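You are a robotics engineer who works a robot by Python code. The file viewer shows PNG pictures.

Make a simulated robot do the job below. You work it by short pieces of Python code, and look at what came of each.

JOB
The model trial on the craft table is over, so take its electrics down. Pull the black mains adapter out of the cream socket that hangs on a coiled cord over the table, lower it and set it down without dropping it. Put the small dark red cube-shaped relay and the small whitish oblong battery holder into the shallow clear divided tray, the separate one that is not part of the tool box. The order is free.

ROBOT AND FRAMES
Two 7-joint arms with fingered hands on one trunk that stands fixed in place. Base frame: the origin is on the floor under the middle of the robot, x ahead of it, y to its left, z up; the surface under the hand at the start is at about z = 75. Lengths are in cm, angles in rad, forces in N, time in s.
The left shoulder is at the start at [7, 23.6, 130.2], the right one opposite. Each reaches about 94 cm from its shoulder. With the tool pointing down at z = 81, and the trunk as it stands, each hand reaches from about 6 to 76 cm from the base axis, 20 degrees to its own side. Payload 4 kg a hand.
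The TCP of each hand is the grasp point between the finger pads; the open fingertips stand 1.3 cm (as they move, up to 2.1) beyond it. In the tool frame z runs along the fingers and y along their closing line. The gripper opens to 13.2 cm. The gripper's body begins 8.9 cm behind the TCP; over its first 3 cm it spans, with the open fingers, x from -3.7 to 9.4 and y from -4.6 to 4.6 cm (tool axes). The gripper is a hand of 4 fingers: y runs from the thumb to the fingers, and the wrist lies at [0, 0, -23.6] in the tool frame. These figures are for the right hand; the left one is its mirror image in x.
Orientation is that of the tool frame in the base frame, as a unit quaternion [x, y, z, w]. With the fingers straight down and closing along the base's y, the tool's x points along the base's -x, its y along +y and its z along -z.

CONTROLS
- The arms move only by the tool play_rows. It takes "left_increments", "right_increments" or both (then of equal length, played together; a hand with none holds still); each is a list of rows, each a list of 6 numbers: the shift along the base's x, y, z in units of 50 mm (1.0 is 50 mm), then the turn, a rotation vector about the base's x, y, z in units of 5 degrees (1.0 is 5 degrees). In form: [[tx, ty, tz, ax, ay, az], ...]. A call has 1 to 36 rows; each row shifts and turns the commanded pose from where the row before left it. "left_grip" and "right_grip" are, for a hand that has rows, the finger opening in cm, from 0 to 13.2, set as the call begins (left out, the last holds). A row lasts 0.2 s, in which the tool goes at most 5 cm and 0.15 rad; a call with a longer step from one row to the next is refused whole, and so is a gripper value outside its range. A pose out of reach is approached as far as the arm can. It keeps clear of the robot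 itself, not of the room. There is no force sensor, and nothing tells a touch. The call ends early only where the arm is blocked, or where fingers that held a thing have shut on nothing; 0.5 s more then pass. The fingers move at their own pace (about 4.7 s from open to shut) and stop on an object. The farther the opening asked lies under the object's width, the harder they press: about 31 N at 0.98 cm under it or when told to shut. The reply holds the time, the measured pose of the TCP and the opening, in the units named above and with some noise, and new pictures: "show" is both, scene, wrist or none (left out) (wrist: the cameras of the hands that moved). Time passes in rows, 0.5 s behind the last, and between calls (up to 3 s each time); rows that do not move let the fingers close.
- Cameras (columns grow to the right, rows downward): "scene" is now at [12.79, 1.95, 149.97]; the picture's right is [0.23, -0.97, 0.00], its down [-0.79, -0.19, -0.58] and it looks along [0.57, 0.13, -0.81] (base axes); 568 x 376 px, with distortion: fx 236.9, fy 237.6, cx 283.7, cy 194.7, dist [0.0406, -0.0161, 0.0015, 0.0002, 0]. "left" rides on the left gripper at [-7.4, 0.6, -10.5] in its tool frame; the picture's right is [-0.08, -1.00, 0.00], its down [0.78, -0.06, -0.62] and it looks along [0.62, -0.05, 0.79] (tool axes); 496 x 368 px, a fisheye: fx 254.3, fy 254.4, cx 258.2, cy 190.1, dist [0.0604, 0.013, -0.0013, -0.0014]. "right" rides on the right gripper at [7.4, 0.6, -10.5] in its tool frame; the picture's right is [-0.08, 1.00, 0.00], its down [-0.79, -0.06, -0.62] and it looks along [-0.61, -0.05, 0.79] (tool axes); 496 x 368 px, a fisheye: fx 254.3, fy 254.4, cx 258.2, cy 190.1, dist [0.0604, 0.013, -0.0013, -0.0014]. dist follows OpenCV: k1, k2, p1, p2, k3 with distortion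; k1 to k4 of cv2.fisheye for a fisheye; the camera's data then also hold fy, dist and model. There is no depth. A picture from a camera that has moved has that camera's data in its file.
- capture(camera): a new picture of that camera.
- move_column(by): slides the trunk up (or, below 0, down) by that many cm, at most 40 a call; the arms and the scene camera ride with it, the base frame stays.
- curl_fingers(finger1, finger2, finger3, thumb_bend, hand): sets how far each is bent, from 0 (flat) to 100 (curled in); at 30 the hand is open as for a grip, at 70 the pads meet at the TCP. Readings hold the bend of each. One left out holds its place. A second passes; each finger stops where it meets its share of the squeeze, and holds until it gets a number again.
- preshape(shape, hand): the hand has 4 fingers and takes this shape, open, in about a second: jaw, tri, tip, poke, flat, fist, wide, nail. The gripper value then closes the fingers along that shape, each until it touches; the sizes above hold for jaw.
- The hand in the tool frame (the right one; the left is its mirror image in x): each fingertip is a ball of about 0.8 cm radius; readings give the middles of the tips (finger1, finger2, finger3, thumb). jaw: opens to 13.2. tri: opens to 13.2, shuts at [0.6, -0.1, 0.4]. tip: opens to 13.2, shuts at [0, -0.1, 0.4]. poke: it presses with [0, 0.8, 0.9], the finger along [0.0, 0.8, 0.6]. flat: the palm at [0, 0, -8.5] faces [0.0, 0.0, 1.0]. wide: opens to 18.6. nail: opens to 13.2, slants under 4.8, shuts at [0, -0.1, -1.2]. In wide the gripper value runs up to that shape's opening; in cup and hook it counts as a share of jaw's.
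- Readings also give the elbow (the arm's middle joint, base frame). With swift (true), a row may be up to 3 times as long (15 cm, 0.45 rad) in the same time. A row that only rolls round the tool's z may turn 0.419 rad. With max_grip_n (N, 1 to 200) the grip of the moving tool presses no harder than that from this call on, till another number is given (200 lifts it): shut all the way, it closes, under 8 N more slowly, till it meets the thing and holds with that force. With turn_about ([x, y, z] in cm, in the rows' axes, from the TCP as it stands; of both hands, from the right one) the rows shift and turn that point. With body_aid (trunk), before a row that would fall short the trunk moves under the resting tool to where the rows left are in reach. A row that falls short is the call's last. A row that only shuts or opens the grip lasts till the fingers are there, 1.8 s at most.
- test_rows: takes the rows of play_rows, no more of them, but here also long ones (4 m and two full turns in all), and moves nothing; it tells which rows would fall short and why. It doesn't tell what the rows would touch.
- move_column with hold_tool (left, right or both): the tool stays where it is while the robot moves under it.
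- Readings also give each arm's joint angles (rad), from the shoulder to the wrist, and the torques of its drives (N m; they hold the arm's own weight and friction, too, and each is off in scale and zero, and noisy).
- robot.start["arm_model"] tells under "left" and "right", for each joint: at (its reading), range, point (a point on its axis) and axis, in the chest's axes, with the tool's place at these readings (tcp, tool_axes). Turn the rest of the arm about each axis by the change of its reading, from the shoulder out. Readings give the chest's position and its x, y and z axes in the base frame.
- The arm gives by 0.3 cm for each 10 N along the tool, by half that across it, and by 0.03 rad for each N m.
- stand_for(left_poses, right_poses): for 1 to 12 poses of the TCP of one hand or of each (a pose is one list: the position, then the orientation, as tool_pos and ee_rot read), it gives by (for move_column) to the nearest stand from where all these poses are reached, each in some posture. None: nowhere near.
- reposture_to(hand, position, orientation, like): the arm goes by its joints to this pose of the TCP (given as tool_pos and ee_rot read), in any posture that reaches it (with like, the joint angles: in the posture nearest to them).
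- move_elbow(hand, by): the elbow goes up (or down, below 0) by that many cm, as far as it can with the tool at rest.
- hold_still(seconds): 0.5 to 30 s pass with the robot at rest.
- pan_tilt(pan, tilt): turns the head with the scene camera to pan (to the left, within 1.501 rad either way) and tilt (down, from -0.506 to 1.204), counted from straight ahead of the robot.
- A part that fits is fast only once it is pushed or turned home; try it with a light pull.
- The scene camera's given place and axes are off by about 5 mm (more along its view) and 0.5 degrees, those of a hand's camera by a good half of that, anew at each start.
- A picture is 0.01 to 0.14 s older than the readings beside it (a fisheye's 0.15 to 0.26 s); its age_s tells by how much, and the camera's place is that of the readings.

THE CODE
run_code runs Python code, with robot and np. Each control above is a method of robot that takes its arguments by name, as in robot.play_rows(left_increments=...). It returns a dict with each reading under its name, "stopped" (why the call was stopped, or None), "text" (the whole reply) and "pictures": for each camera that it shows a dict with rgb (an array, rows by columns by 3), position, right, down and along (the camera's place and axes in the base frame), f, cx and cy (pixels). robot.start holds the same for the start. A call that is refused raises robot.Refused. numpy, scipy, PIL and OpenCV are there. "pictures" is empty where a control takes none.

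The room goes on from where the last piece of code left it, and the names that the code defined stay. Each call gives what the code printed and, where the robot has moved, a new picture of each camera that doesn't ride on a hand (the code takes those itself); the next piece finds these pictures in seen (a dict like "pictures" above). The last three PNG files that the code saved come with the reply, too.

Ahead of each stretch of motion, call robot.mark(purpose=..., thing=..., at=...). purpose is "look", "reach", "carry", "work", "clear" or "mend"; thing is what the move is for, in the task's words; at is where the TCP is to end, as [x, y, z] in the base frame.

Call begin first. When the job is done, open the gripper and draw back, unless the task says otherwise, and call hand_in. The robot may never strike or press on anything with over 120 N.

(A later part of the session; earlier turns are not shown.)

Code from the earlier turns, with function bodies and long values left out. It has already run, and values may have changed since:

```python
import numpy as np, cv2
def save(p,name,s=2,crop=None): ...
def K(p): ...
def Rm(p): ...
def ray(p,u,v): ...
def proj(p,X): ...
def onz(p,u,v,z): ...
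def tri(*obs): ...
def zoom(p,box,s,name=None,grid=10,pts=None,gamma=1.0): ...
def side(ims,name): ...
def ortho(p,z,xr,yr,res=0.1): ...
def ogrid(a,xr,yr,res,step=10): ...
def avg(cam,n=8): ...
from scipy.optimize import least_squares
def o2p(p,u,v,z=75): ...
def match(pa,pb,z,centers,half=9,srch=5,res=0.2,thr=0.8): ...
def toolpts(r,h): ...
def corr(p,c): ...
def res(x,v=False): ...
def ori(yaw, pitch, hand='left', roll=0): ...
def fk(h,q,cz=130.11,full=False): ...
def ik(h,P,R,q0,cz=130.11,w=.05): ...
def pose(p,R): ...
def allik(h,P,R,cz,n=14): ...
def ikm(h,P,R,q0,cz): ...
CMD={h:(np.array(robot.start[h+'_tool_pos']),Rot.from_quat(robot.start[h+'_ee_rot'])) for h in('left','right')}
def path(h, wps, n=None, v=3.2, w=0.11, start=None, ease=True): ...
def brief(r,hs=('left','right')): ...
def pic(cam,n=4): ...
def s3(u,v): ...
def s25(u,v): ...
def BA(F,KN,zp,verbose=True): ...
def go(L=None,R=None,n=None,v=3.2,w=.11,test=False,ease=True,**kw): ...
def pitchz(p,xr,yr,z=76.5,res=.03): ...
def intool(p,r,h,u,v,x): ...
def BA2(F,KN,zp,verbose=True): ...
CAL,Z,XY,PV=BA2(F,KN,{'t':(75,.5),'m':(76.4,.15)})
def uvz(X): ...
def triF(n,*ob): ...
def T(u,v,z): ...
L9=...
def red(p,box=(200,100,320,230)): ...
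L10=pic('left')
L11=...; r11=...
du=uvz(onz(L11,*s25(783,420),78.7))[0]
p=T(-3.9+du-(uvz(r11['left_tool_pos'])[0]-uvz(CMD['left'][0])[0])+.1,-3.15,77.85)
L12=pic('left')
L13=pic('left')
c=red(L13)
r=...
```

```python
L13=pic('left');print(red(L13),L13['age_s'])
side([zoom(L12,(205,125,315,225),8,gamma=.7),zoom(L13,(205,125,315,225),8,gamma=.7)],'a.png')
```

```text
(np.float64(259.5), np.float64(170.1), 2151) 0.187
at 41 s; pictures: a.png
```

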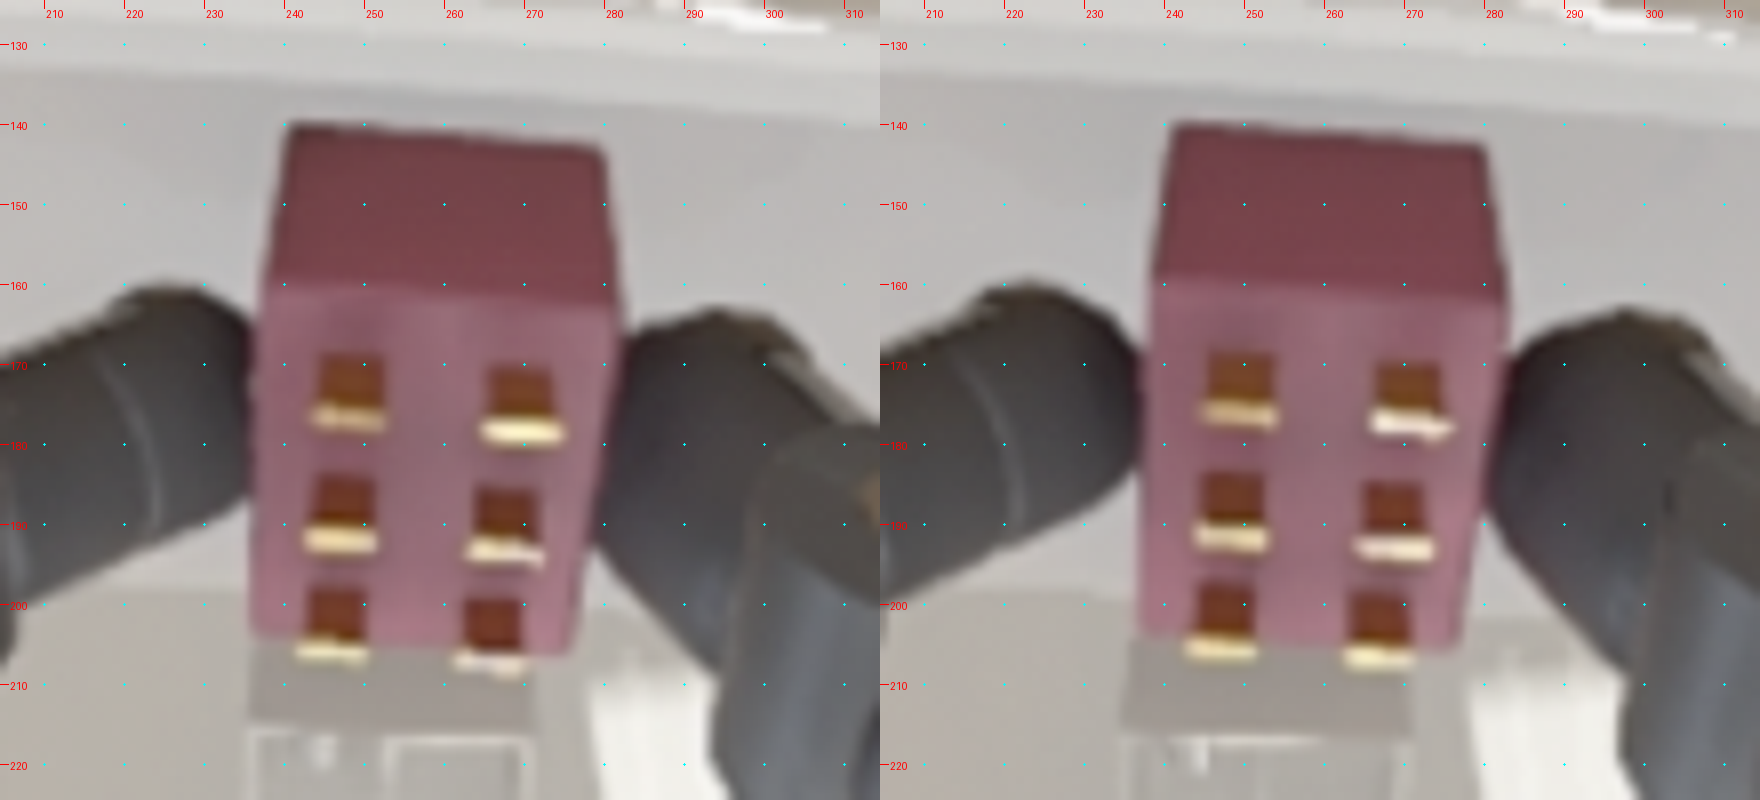

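```python
r=go(L=[((p[0]+.05,p[1]+.03,78.05),ori(121.2,90))],n=2,left_grip=2.85)
L13=pic('left');c=red(L13);print(red(L12),c);save(L13,'a.png',1.5)
if abs(c[1]-red(L12)[1])>2.5:
    r=go(L=[((p[0],p[1],81.5),ori(121.2,90)),((61.8,0.5,89),ori(115,90))],v=2.0)
    save(pic('left'),'l.png',2);zoom(pic('right'),(170,20,370,182),5,'b.png')
    for yaw,pit in [(15,0),(15,15),(5,10)]:
        Rg=ori(yaw,pit);G=np.array([86,42,110]);z=Rg.as_matrix()[:,2]
        go(L=[(G-13*z,Rg),(G,Rg)],test=True,w=.14)
        go(L=[(G-13*z,Rg),(G,Rg),((75,27,111),ori(yaw-55,pit))],test=True,n=36)
```

```text
left err [-0.11  0.01 -0.01] [-0.    -0.004 -0.   ]
t 42.4 stopped None chest [0.33, -0.27, 116.08]
left [61.12, -2.42, 78.04] [0.871, -0.491, 0.002, -0.001] gap 2.82 bend [26.0, 62.0, 27.0, 62.0] 
  tips [[-2.33, 7.84, 0.36], [-0.01, 2.07, 0.49], [2.27, 7.77, 0.4], [0.01, -2.14, 0.32]] 
  q [1.67, -0.099, -2.07, 0.988, -1.183, 0.351, 0.106] tau [23.07, 0.74, 4.69, -3.04, -0.33, -0.04, 0.03] elbow [41.32, 17.16, 118.08]
(np.float64(258.6), np.float64(171.0), 2136) (np.float64(259.4), np.float64(161.4), 1852)
left err [-0.02  0.13  0.04] [ 0.001  0.002 -0.002]
t 44.5 stopped None chest [0.41, -0.25, 116.26]
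left [61.78, 0.63, 89.04] [0.843, -0.538, -0.001, 0.0] gap 2.83 bend [1.0, 61.0, 1.0, 61.0] 
  tips [[-2.28, 10.16, -1.29], [-0.03, 2.25, 0.52], [2.24, 10.24, -1.24], [0.08, -2.41, 0.45]] 
  q [1.904, -0.016, -2.086, 1.131, -1.234, 0.517, 0.012] tau [24.89, 1.48, 6.02, -4.21, -0.13, 0.07, 0.04] elbow [40.12, 20.17, 126.11]
22 rows NOT PLAYED: every row is in reach
left fingertips at the last pose, as now bent (base frame): [[82.2, 51.6, 112.4], [85.9, 44.3, 110.1], [82.1, 51.6, 107.8], [87.0, 39.8, 110.1]]
36 rows NOT PLAYED: every row is in reach
left fingertips at the last pose, as now bent (base frame): [[80.6, 35.6, 113.3], [76.8, 28.4, 111.0], [80.6, 35.6, 108.7], [73.7, 24.9, 111.0]]
21 rows NOT PLAYED: every row is in reach
left fingertips at the last pose, as now bent (base frame): [[82.8, 51.8, 112.6], [85.9, 44.3, 110.0], [81.6, 51.5, 108.2], [87.0, 39.8, 110.0]]
36 rows NOT PLAYED: every row is in reach
left fingertips at the last pose, as now bent (base frame): [[81.1, 35.2, 113.6], [76.8, 28.4, 110.9], [80.2, 36.0, 109.2], [73.7, 24.9, 111.0]]
22 rows NOT PLAYED: every row is in reach
left fingertips at the last pose, as now bent (base frame): [[84.3, 52.1, 112.5], [86.3, 44.3, 110.0], [83.5, 52.0, 108.0], [86.6, 39.7, 110.0]]
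36 rows NOT PLAYED: every row is in reach
left fingertips at the last pose, as now bent (base frame): [[82.3, 34.2, 113.5], [77.0, 28.1, 111.0], [81.8, 34.8, 109.0], [73.4, 25.2, 111.0]]
at 44 s; pictures: scene, a.png, l.png, b.png
```

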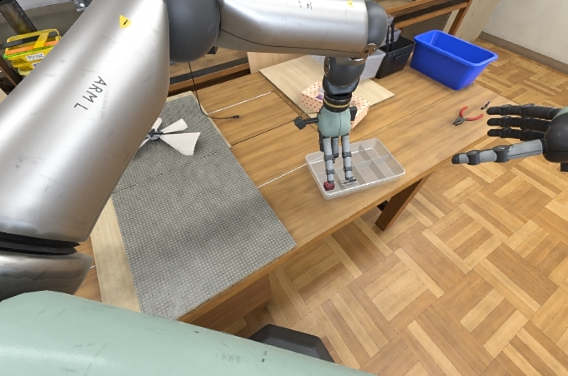

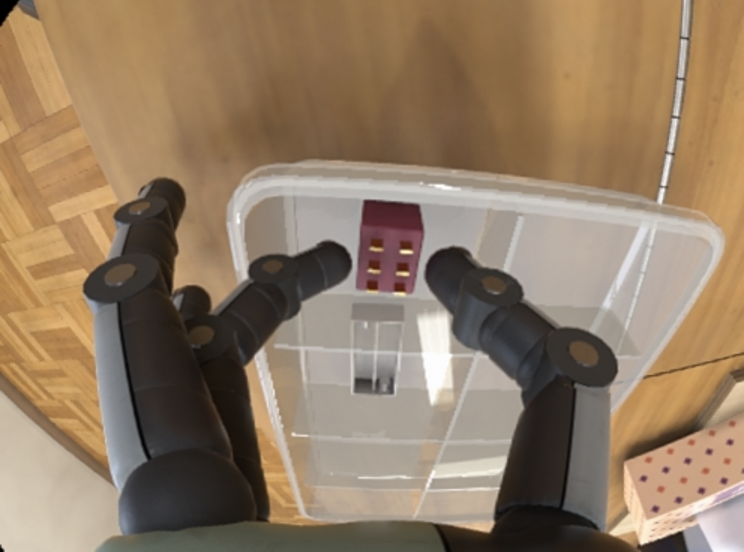

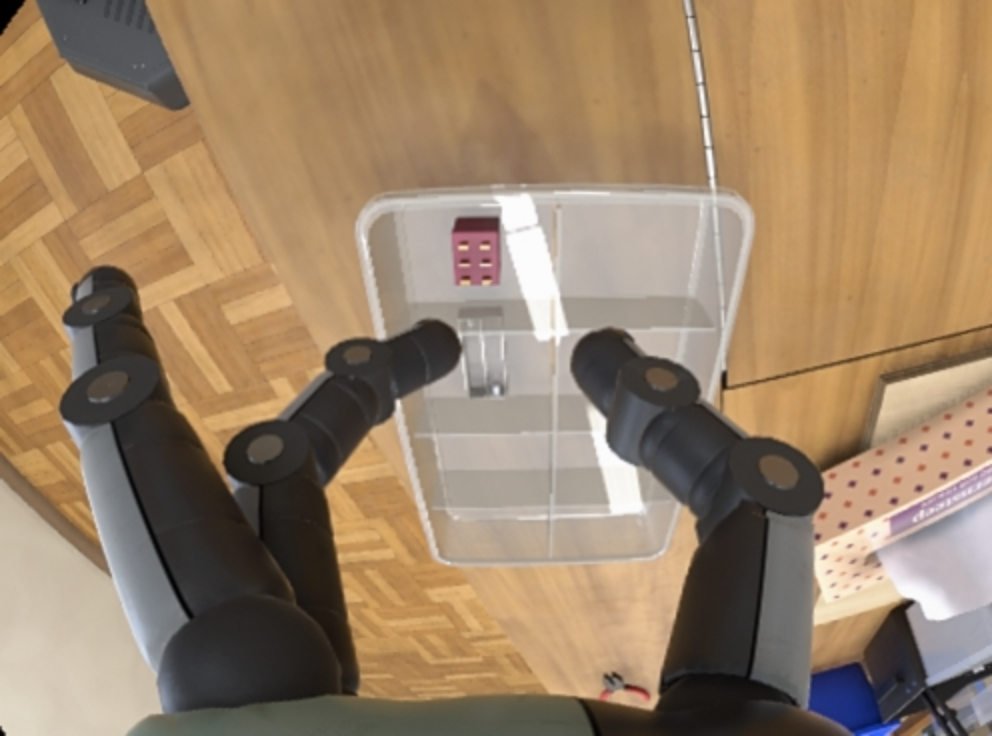

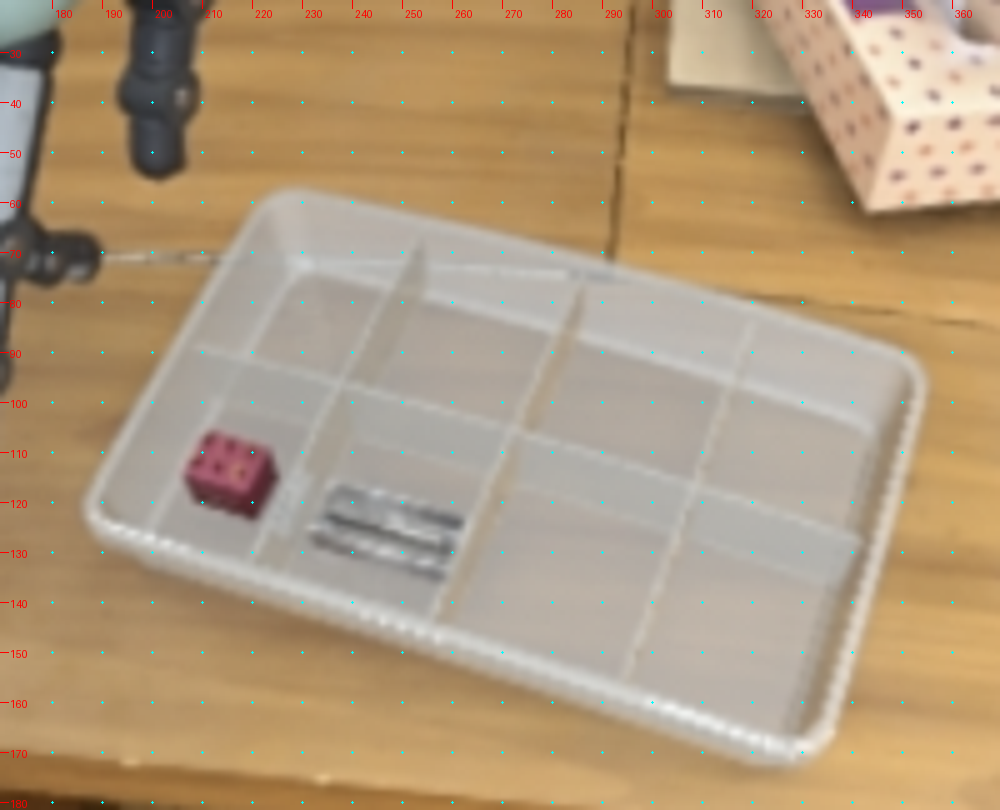

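```python
Sc,Rc,S1,R1=PV['S'],PV['R'],PV['S1'],PV['R1']
print('socket top',tri((Sc,209,47),(Rc,484.5,287)))
print('socket bottom',tri((Sc,216.5,82),(Rc,462,249)))
print('adapter',tri((Sc,204.5,86),(Rc,476.5,238.3)),tri((Sc,210.7,95),(Rc,464.5,229.7)))
G=np.array([86,42,109.7])
for yaw in(-15,-5):
    Rg=ori(yaw,0);z=Rg.as_matrix()[:,2]
    go(L=[(G-13*z,Rg),(G,Rg),((75,27,110),ori(yaw-48,0))],test=True,n=36)
    q=np.array([1.9,1.1,-2.3,1.6,.4,0,-2.8])
    for P,R in [(G-13*z,Rg),(G,Rg),((75,27,110),ori(yaw-48,0))]:
        q,e,m=ikm('left',P,R,q,116.2);print(q.round(2),e,m,fk('left',q,116.2,True)[2][3].round(0))
side([zoom(S1,(178,0,228,62),14,gamma=.5),zoom(R1,(462,265,496,327),14,gamma=.5)],'a.png')
```

```text
socket top (array([ 85.9 ,  41.62, 115.46]), [0.02, 0.02])
socket bottom (array([ 86.26,  42.01, 104.35]), [0.11, 0.11])
adapter (array([ 83.43,  45.31, 104.  ]), [0.09, 0.09]) (array([ 84.22,  44.35, 100.31]), [0.05, 0.05])
36 rows NOT PLAYED: every row is in reach
left fingertips at the last pose, as now bent (base frame): [[83.5, 32.7, 112.4], [77.1, 27.6, 110.1], [83.5, 32.7, 107.8], [73.0, 25.6, 110.1]]
[ 2.17  1.3  -2.56  1.62  0.4  -0.01 -2.99] 0.7 0.01 [ 18.  56. 120.]
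[ 1.82  0.94 -2.3   1.17  0.44  0.   -2.81] 0.0 0.19 [ 29.  50. 120.]
[ 1.68  0.88 -2.18  1.03  0.81  0.84 -2.64] 0.0 0.36 [ 31.  49. 117.]
36 rows NOT PLAYED: left hand would fall short: row 23 (row 23: joint 3, 7 at its end (1 is at the shoulder); short by 0.3 cm and 0.052 rad; another posture of the arm reaches the last pose; with body_aid the robot looks for a place from which the rows are in reach)
left fingertips at the last pose, as now bent (base frame): [[82.4, 34.1, 112.4], [77.0, 28.0, 110.1], [82.4, 34.1, 107.8], [73.3, 25.3, 110.1]]
[ 2.21  1.27 -2.56  1.79  0.33 -0.36 -2.99] 1.53 0.01 [ 18.  56. 121.]
[ 1.87  0.93 -2.32  1.31  0.36 -0.28 -2.83] 0.0 0.17 [ 29.  50. 121.]
[ 1.85  0.99 -2.31  1.32  0.64  0.56 -2.82] 0.01 0.18 [ 28.  51. 120.]
at 44 s; pictures: scene, a.png
```

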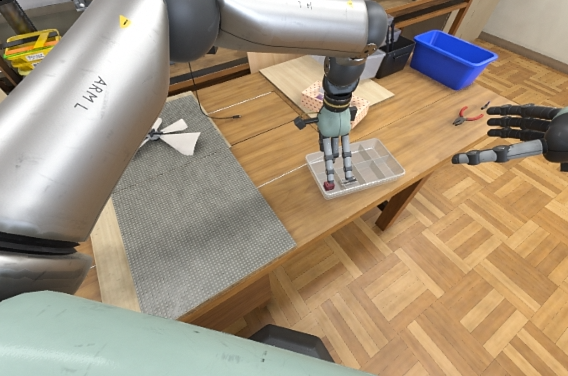

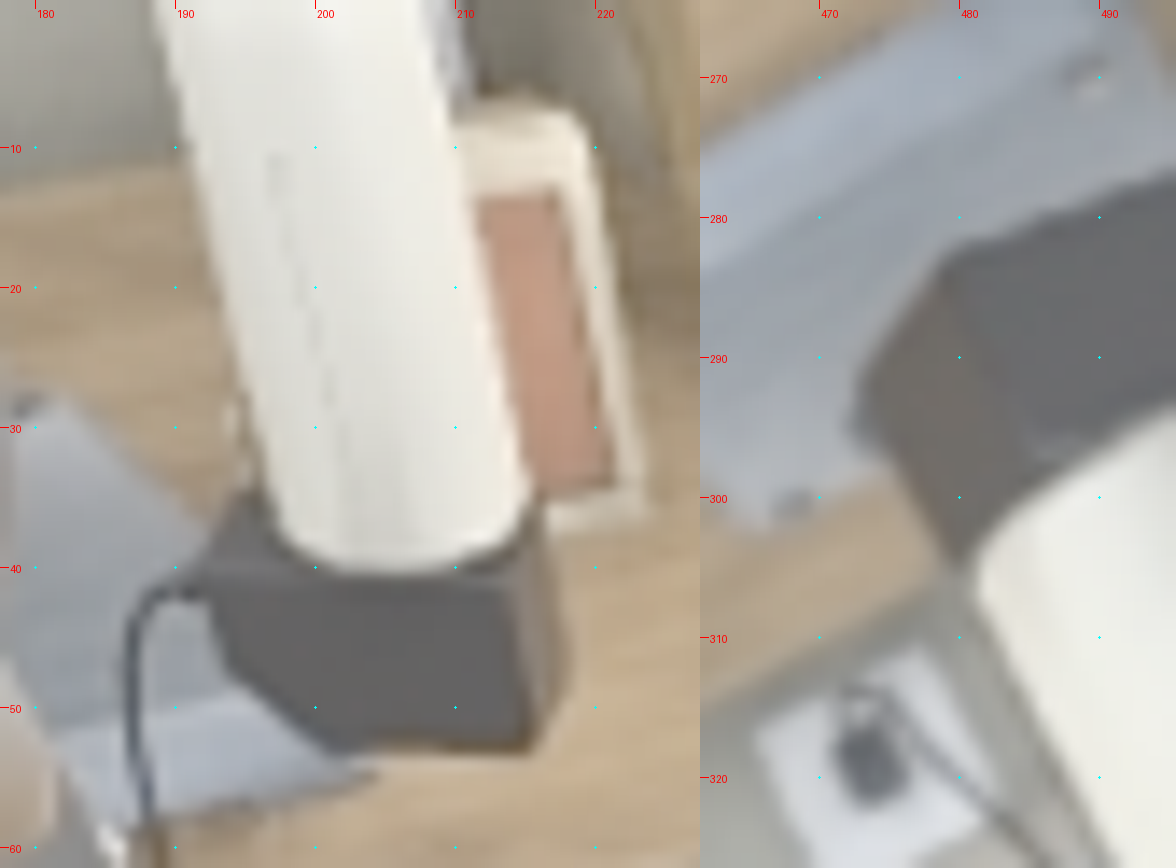

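```python
print(tri((S1,215.3,53.3),(R1,479,282)),tri((S1,213.3,40.7),(R1,484.7,297)),tri((S1,218,48),(R1,472.5,291.5)))
G=np.array([86.1,41.85,109.8]);Rg=ori(-15,0);z=Rg.as_matrix()[:,2]
PRE=[(G-9.5*z,ori(-15,3,roll=-8))]
t=robot.test_rows(left_increments=path('left',PRE,w=.13))['text'];print(t)
if 'every row' in t:
    robot.mark(purpose='look',thing='cream socket',at=[float(x) for x in CMD['left'][0]])
    r=robot.pan_tilt(pan=0.42,tilt=0.5)
    robot.mark(purpose='reach',thing='cream socket',at=[float(x) for x in G])
    r=robot.preshape(shape='jaw',hand='left');brief(r,['left'])
    r=go(L=PRE,w=.13,left_grip=9.5,max_grip_n=200)
    L14=pic('left',8);S14=pic('scene',8);r14=r
    save(L14,'l.png',2.5);save(S14,'s.png',3)
```

```text
(array([ 83.74,  38.73, 100.88]), [0.03, 0.03]) (array([ 84.52,  38.88, 104.03]), [0.04, 0.04]) (array([ 87.42,  39.3 , 100.9 ]), [0.1, 0.1])
every row is in reach
left fingertips at the last pose, as now bent (base frame): [[78.5, 54.8, 110.8], [78.0, 46.4, 109.6], [78.2, 54.2, 106.3], [76.8, 42.0, 110.2]]
t 46.7 stopped None chest [0.4, -0.25, 116.26]
left [61.78, 0.63, 89.05] [0.843, -0.538, -0.001, -0.001] gap 13.19 bend [29.0, 31.0, 29.0, 32.0] 
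  tips [[-2.26, 7.52, 0.49], [-0.05, 7.22, 0.53], [2.21, 7.61, 0.47], [0.03, -7.14, 0.65]] 
  q [1.904, -0.014, -2.086, 1.131, -1.234, 0.515, 0.012] tau [24.77, 1.42, 6.42, -4.54, 0.03, 0.02, 0.05] elbow [40.12, 20.17, 126.11]
left err [-0.12  0.    0.08] [-0.001  0.001 -0.001]
t 52.1 stopped None chest [0.34, 0.06, 116.2]
left [76.8, 44.31, 109.88] [0.044, 0.724, -0.138, 0.674] gap 9.33 bend [41.0, 41.0, 41.0, 42.0] 
  tips [[-2.3, 5.47, 0.49], [-0.02, 5.64, 0.57], [2.38, 5.67, 0.46], [-0.01, -5.71, 0.41]] 
  q [1.929, 1.286, -2.182, 1.58, 0.216, -0.01, -2.902] tau [17.49, -6.87, 11.01, -1.56, 2.0, -0.17, 0.04] elbow [19.06, 56.19, 118.7]
at 52 s; pictures: scene, l.png, s.png
```

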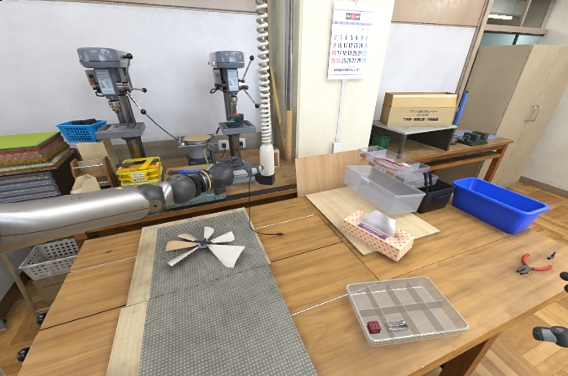

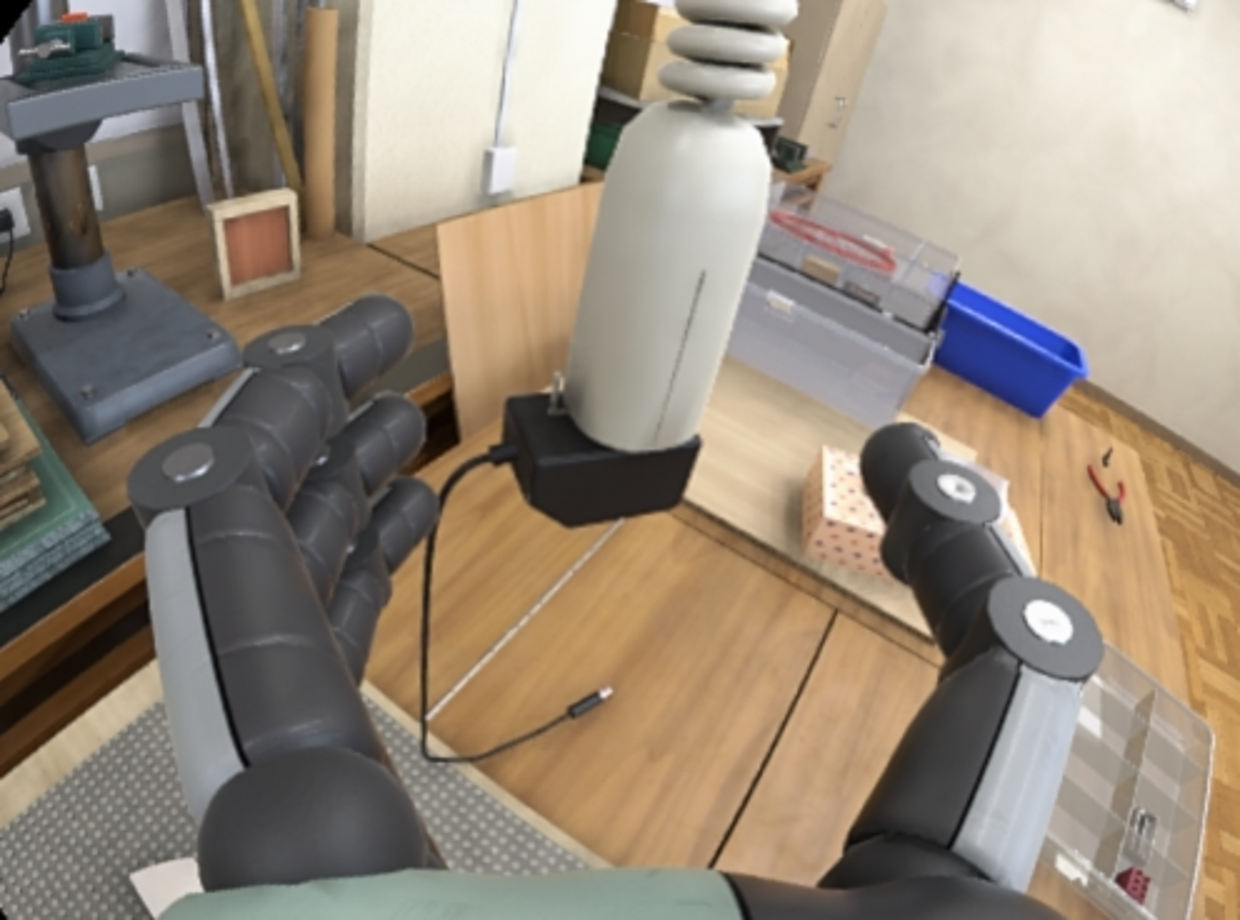

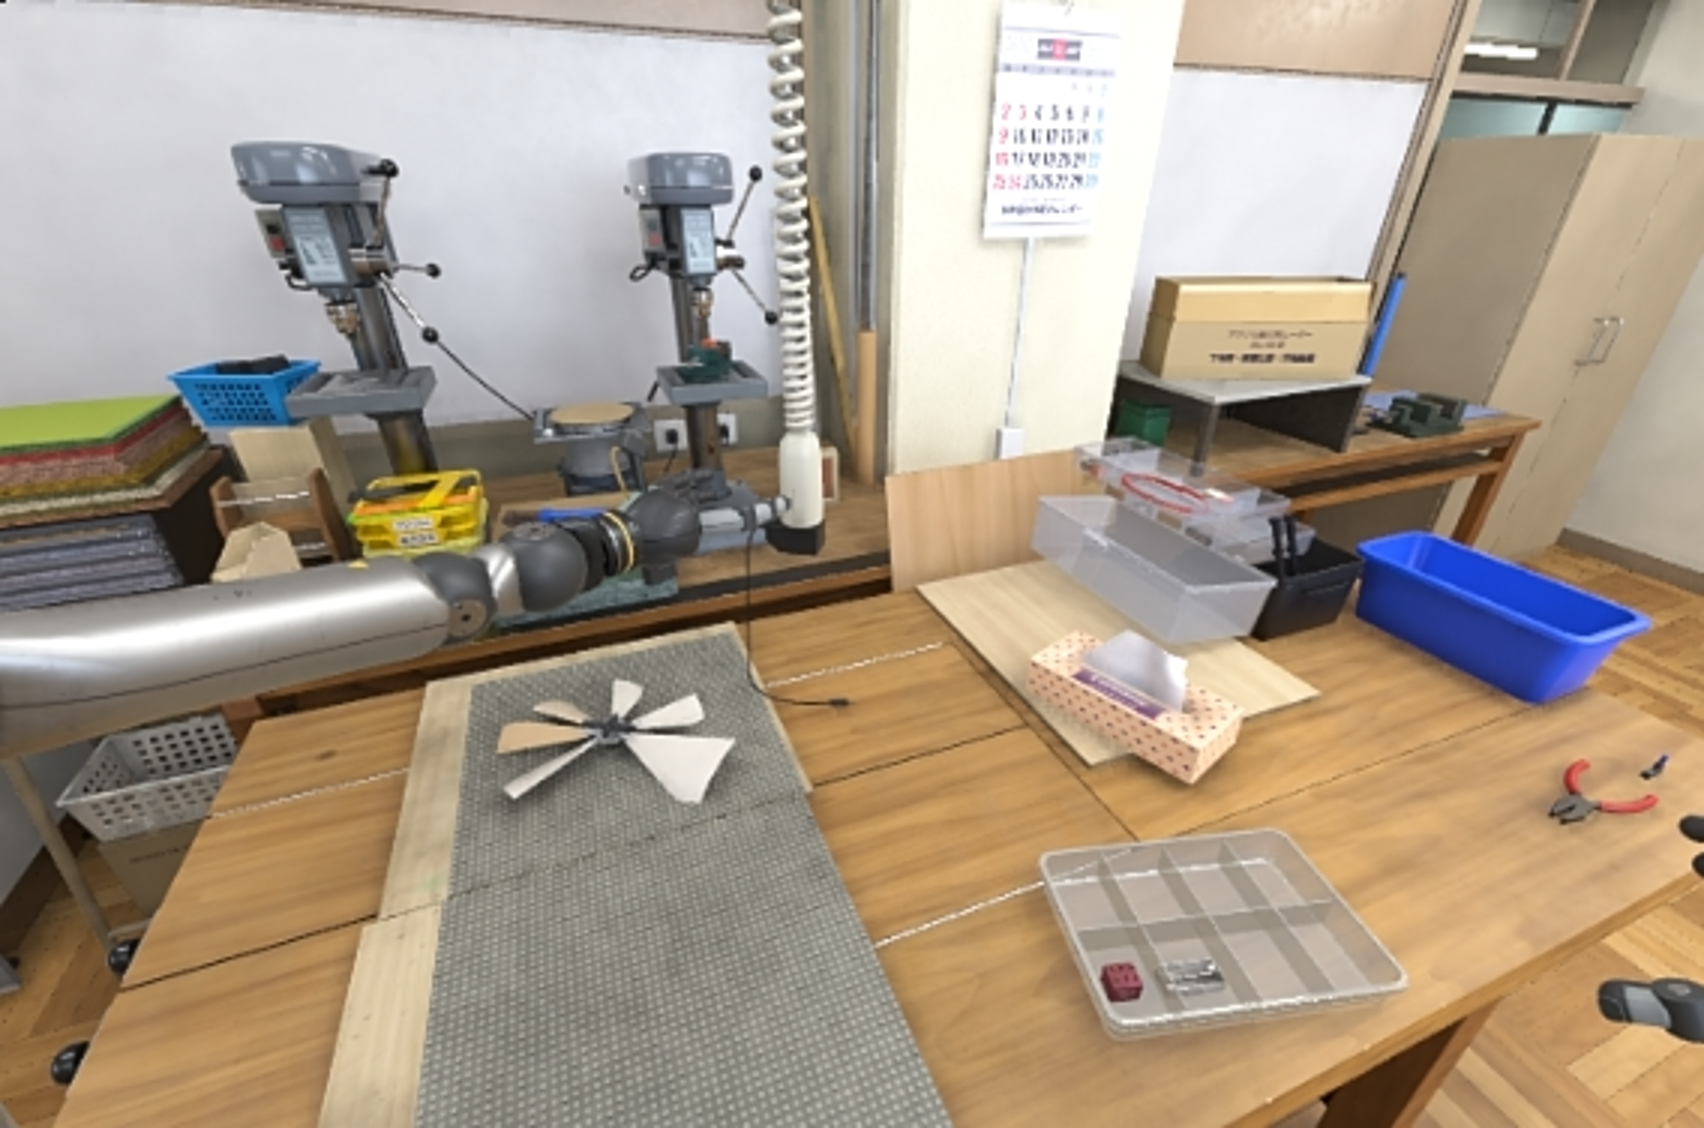

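```python
zoom(L14,(180,125,295,220),12,'a.png',gamma=.5)
side([zoom(L14,(210,10,325,195),6),zoom(S14,(240,135,285,192),16,gamma=.6)],'b.png')
```

```text
at 52 s; pictures: a.png, b.png
```

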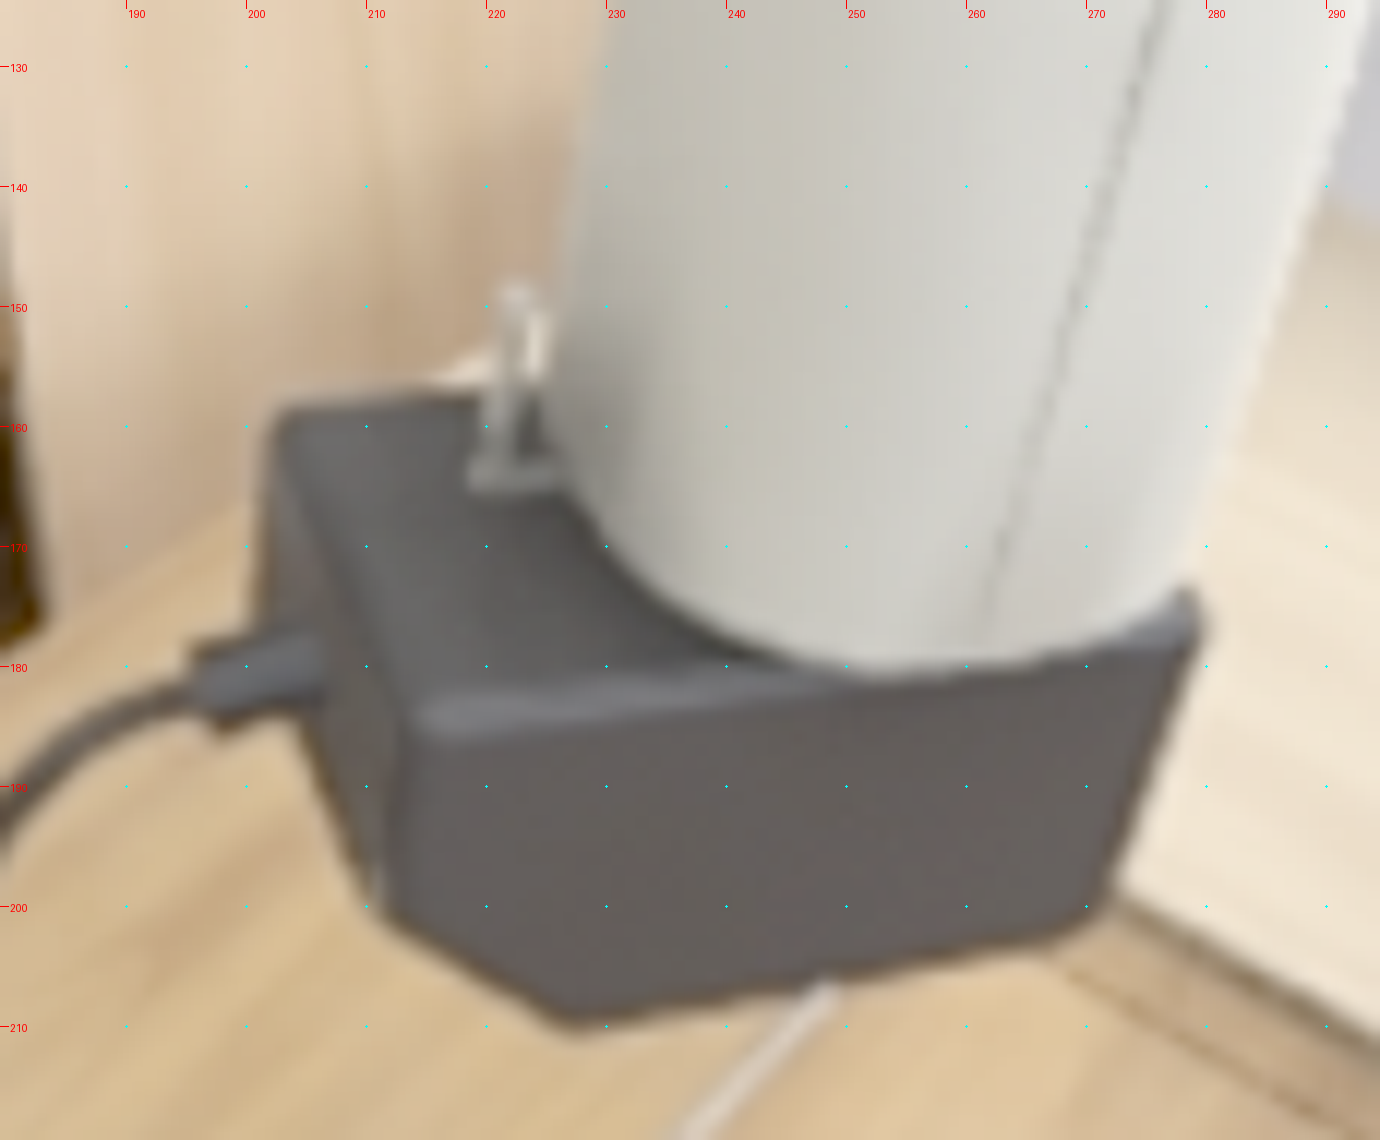

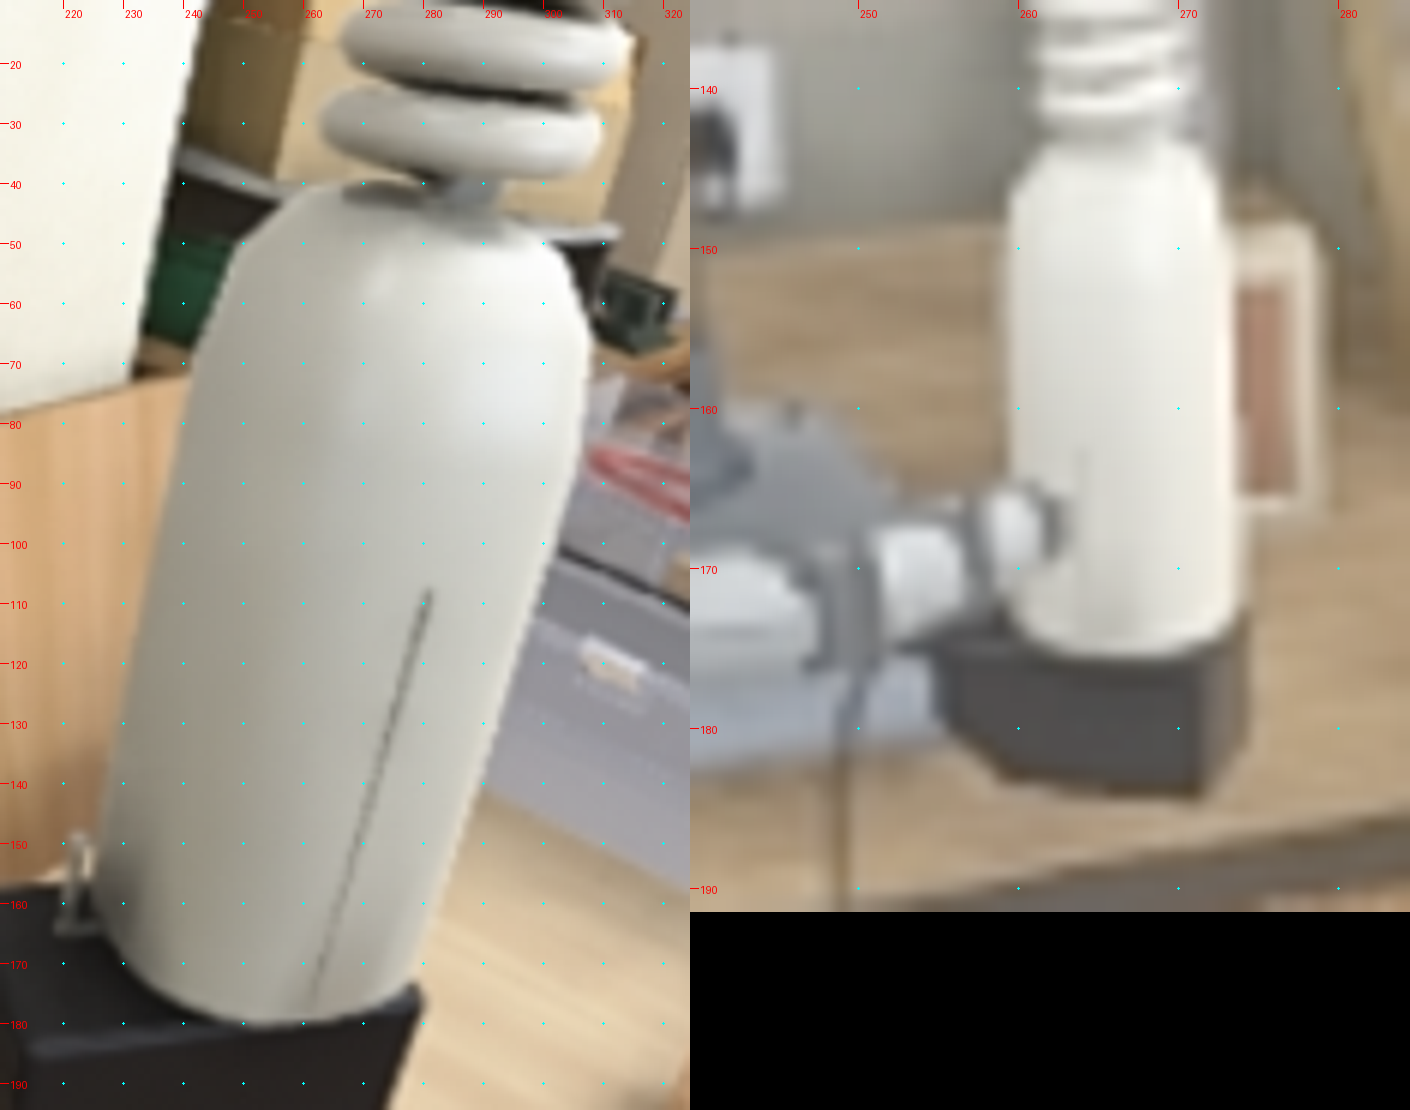

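```python
A={}
A['top cable near']=tri((L14,213,184.3),(Sc,204.5,86),(Rc,476.5,238.3),(S1,191.5,40.5))
A['top blunt near']=tri((L14,280,176.5),(S1,213.3,40.7),(R1,484.7,297))
A['bot blunt near']=tri((L14,271,202),(S1,215.3,53.3),(R1,479,282))
A['bot chamf near']=tri((L14,227,211),(Sc,210.7,95),(Rc,464.5,229.7))
A['mid cable near']=tri((L14,211,200.7),(Sc,206,90.3),(Rc,472.8,232.5),(S1,193.7,47))
for k,v in A.items():print(k,v)
print('top cable far',onz(L14,202,158.3,A['top cable near'][0][2]))
sil=[(L14,[(240.5,75),(236,98),(231.5,121),(226.3,145)],1),(L14,[(307,80),(301,105),(294,127),(283,160)],-1),
(S1,[(189.2,3),(192.6,18),(195.5,30)],1),(S1,[(208,3),(211.3,18),(214.3,30)],-1),
(Rc,[(455,258),(464,274)],1),(Rc,[(475,246),(487,267)],-1),(Sc,[(204.2,60),(207.5,76)],1),(Sc,[(220.5,60),(224,76)],-1)]
def fs(x):
    c=np.array([x[0],x[1],109]);a=np.array([x[2],x[3],1]);o=[]
    for p,pts,s in sil:
        for uv in pts:
            O,d=ray(p,*uv);n=np.cross(d,a);n/=np.linalg.norm(n);o.append((abs((O-c)@n)-x[4])/np.linalg.norm(O-c)*250)
    return o
s=least_squares(fs,[86.1,41.8,0,0,2.3]);print(s.x.round(3),s.fun.round(1))
```

```text
top cable near (array([ 83.27,  45.15, 104.06]), [0.1, 0.08, 0.14, 0.17])
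top blunt near (array([ 84.35,  38.74, 104.12]), [0.05, 0.08, 0.03])
bot blunt near (array([ 84.06,  38.89, 100.84]), [0.21, 0.08, 0.15])
bot chamf near (array([ 83.25,  43.55, 100.98]), [0.08, 0.2, 0.19])
mid cable near (array([ 83.25,  45.1 , 102.32]), [0.03, 0.13, 0.07, 0.17])
top cable far [ 87.07893584  45.6952941  104.06      ]
[ 8.5454e+01  4.1307e+01  4.0000e-02 -1.0000e-02  2.5330e+00] [-0.5 -0.4 -0.2  0.8 -1.1  0.4  0.4 -0.  -0.1 -0.  -0.1 -0.6 -0.1  0.5
  0.7  0.2  0.7  0.5 -0.1  0.2 -0.2  0.5]
at 52 s; pictures: none, as the robot has not moved
```

```python
rim=[(224.7,160),(227,166),(231,172),(237,176.7),(245,180),(254,181.3),(263,180.3),(271,178),(277,173.5)]
for zz in(104.15,104.4):
    Pp=np.array([onz(L14,*uv,zz)[:2] for uv in rim])
    s=least_squares(lambda x:np.linalg.norm(Pp-x[:2],axis=1)-x[2],[86,42,2.3]);print(zz,s.x.round(2),s.fun.round(2))
def circ(c,rr,zz,n=24): return np.array([[c[0]+rr*np.cos(a),c[1]+rr*np.sin(a),zz] for a in np.linspace(0,2*np.pi,n,endpoint=False)])
c=s.x
C=np.vstack([circ(c,c[2],zz) for zz in(104.4,109,112.5)])
side([zoom(L14,(210,10,325,195),5,pts=proj(L14,C)),zoom(Rc,(445,225,496,300),9,pts=proj(Rc,C[::2])),zoom(Sc,(195,40,235,100),11,pts=proj(Sc,C[::2]))],'b.png')
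```

```text
104.15 [86.2  41.09  2.53] [ 0.02 -0.08 -0.01  0.06  0.07  0.01 -0.1  -0.05  0.07]
104.4 [85.86 41.22  2.49] [ 0.02 -0.08 -0.01  0.06  0.07  0.01 -0.09 -0.05  0.07]
at 52 s; pictures: b.png
```

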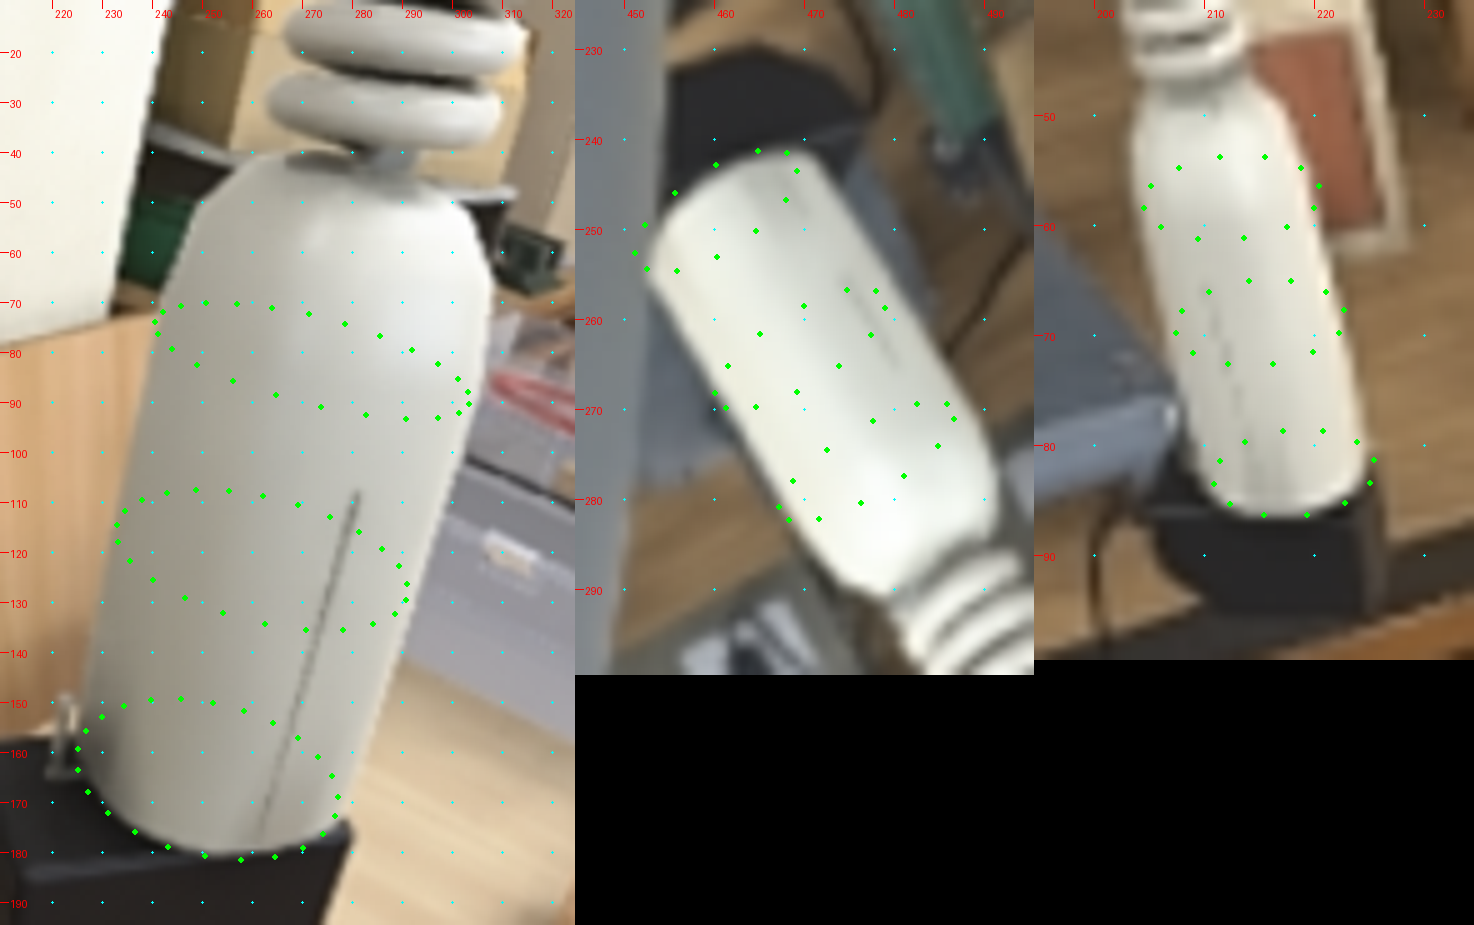

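```python
G=np.array([85.75,41.37,110.0])
robot.mark(purpose='reach',thing='cream socket',at=[float(x) for x in G])
r=go(L=[(G,Rg)],n=7,left_grip=7.0)
L15=pic('left');S15=pic('scene');r15=r
C=np.vstack([circ((85.8,41.3),2.5,zz) for zz in(104.4,110,112.5)])
zoom(L15,(100,0,420,368),3,'l.png',grid=20,pts=proj(L15,C));zoom(S15,(220,120,300,200),12,'s.png')
```

```text
left err [-0.05  0.02  0.03] [-0.001  0.     0.002]
t 54.0 stopped None chest [0.39, 0.04, 116.23]
left [85.7, 41.39, 110.03] [0.091, 0.701, -0.092, 0.701] gap 6.98 bend [49.0, 49.0, 49.0, 48.0] 
  tips [[-2.29, 4.34, 0.48], [0.08, 4.19, 0.45], [2.34, 4.23, 0.47], [-0.05, -4.49, 0.36]] 
  q [1.785, 0.986, -2.171, 1.239, 0.367, -0.005, -2.892] tau [20.9, -4.22, 9.4, -3.23, 1.99, -0.26, -0.05] elbow [28.28, 51.1, 118.92]
at 54 s; pictures: scene, l.png, s.png
```

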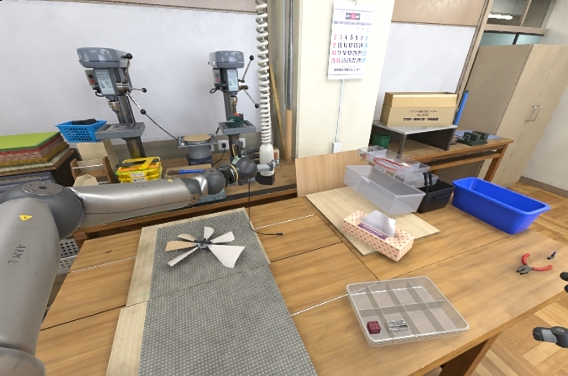

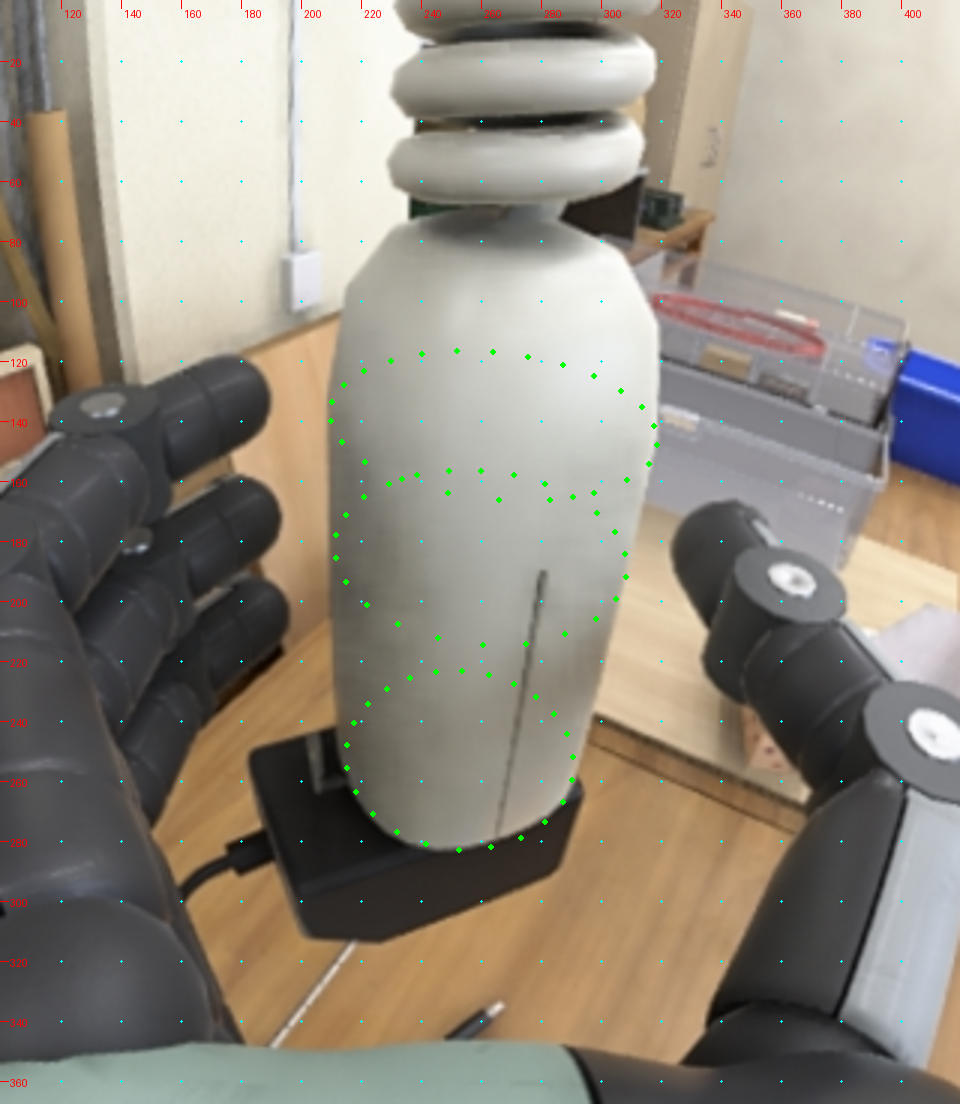

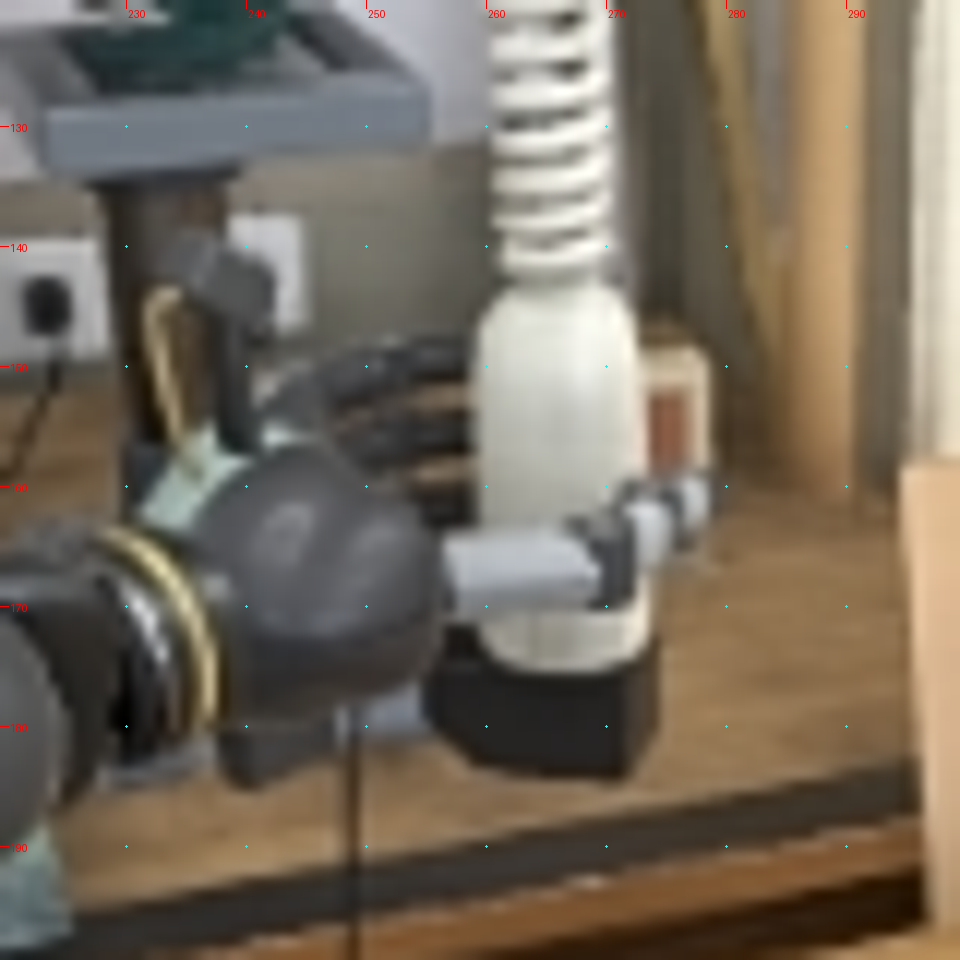

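```python
M=np.array([75.5,27.5,111.0]);RM=ori(-63,0)
Ra=ori(51.5,27,'right');za=Ra.as_matrix()[:,2];Pa=np.array([75.5,27.45,103.7])-.4*za
go(L=[(M,RM)],R=[(Pa-10*za,Ra)],test=True,n=20)
a=dict(left_increments=path('left',[(M,RM)],18)+[[0]*6]*18,right_increments=path('right',[(Pa-10*za,Ra)],18)+path('right',[(Pa,Ra)],5,start=(Pa-10*za,Ra))+path('right',[(Pa-[0,0,5],Ra),((72,20,77),ori(51.5,30,'right',roll=-5))],13,start=(Pa,Ra)))
t=robot.test_rows(**a)['text'];print(t)
if 'every row' in t:
    r=robot.play_rows(left_increments=[[0]*6],left_grip=3.0);brief(r,['left'])
    L16=pic('left');zoom(L16,(100,0,420,368),3,'l.png',grid=20,pts=proj(L16,C))
```

```text
20 rows NOT PLAYED: right hand would fall short: row 6, 10 (row 6: joint 5, 7 at its end (1 is at the shoulder); short by 0.9 cm and 0.0 rad; another posture of the arm reaches the last pose; with body_aid the robot looks for a place from which the rows are in reach)
left fingertips at the last pose, as now bent (base frame): [[79.6, 29.1, 113.4], [79.6, 29.1, 111.1], [79.6, 29.1, 108.8], [71.8, 25.2, 111.1]]
right fingertips at the last pose, as now bent (base frame): [[76.4, 16.5, 110.3], [75.7, 15.7, 108.2], [75.1, 14.9, 106.2], [64.0, 24.9, 108.3]]
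right hand would fall short: row 6, 8 (row 6: joint 5, 7 at its end (1 is at the shoulder); short by 3.0 cm and 0.017 rad; another posture of the arm reaches the last pose; with body_aid the robot looks for a place from which the rows are in reach)
left fingertips at the last pose, as now bent (base frame): [[79.6, 29.1, 113.4], [79.5, 29.1, 111.1], [79.6, 29.1, 108.8], [71.7, 25.2, 111.1]]
right fingertips at the last pose, as now bent (base frame): [[78.6, 16.8, 79.5], [78.0, 15.7, 77.5], [77.5, 14.7, 75.5], [66.0, 24.4, 76.4]]
at 54 s; pictures: scene
```

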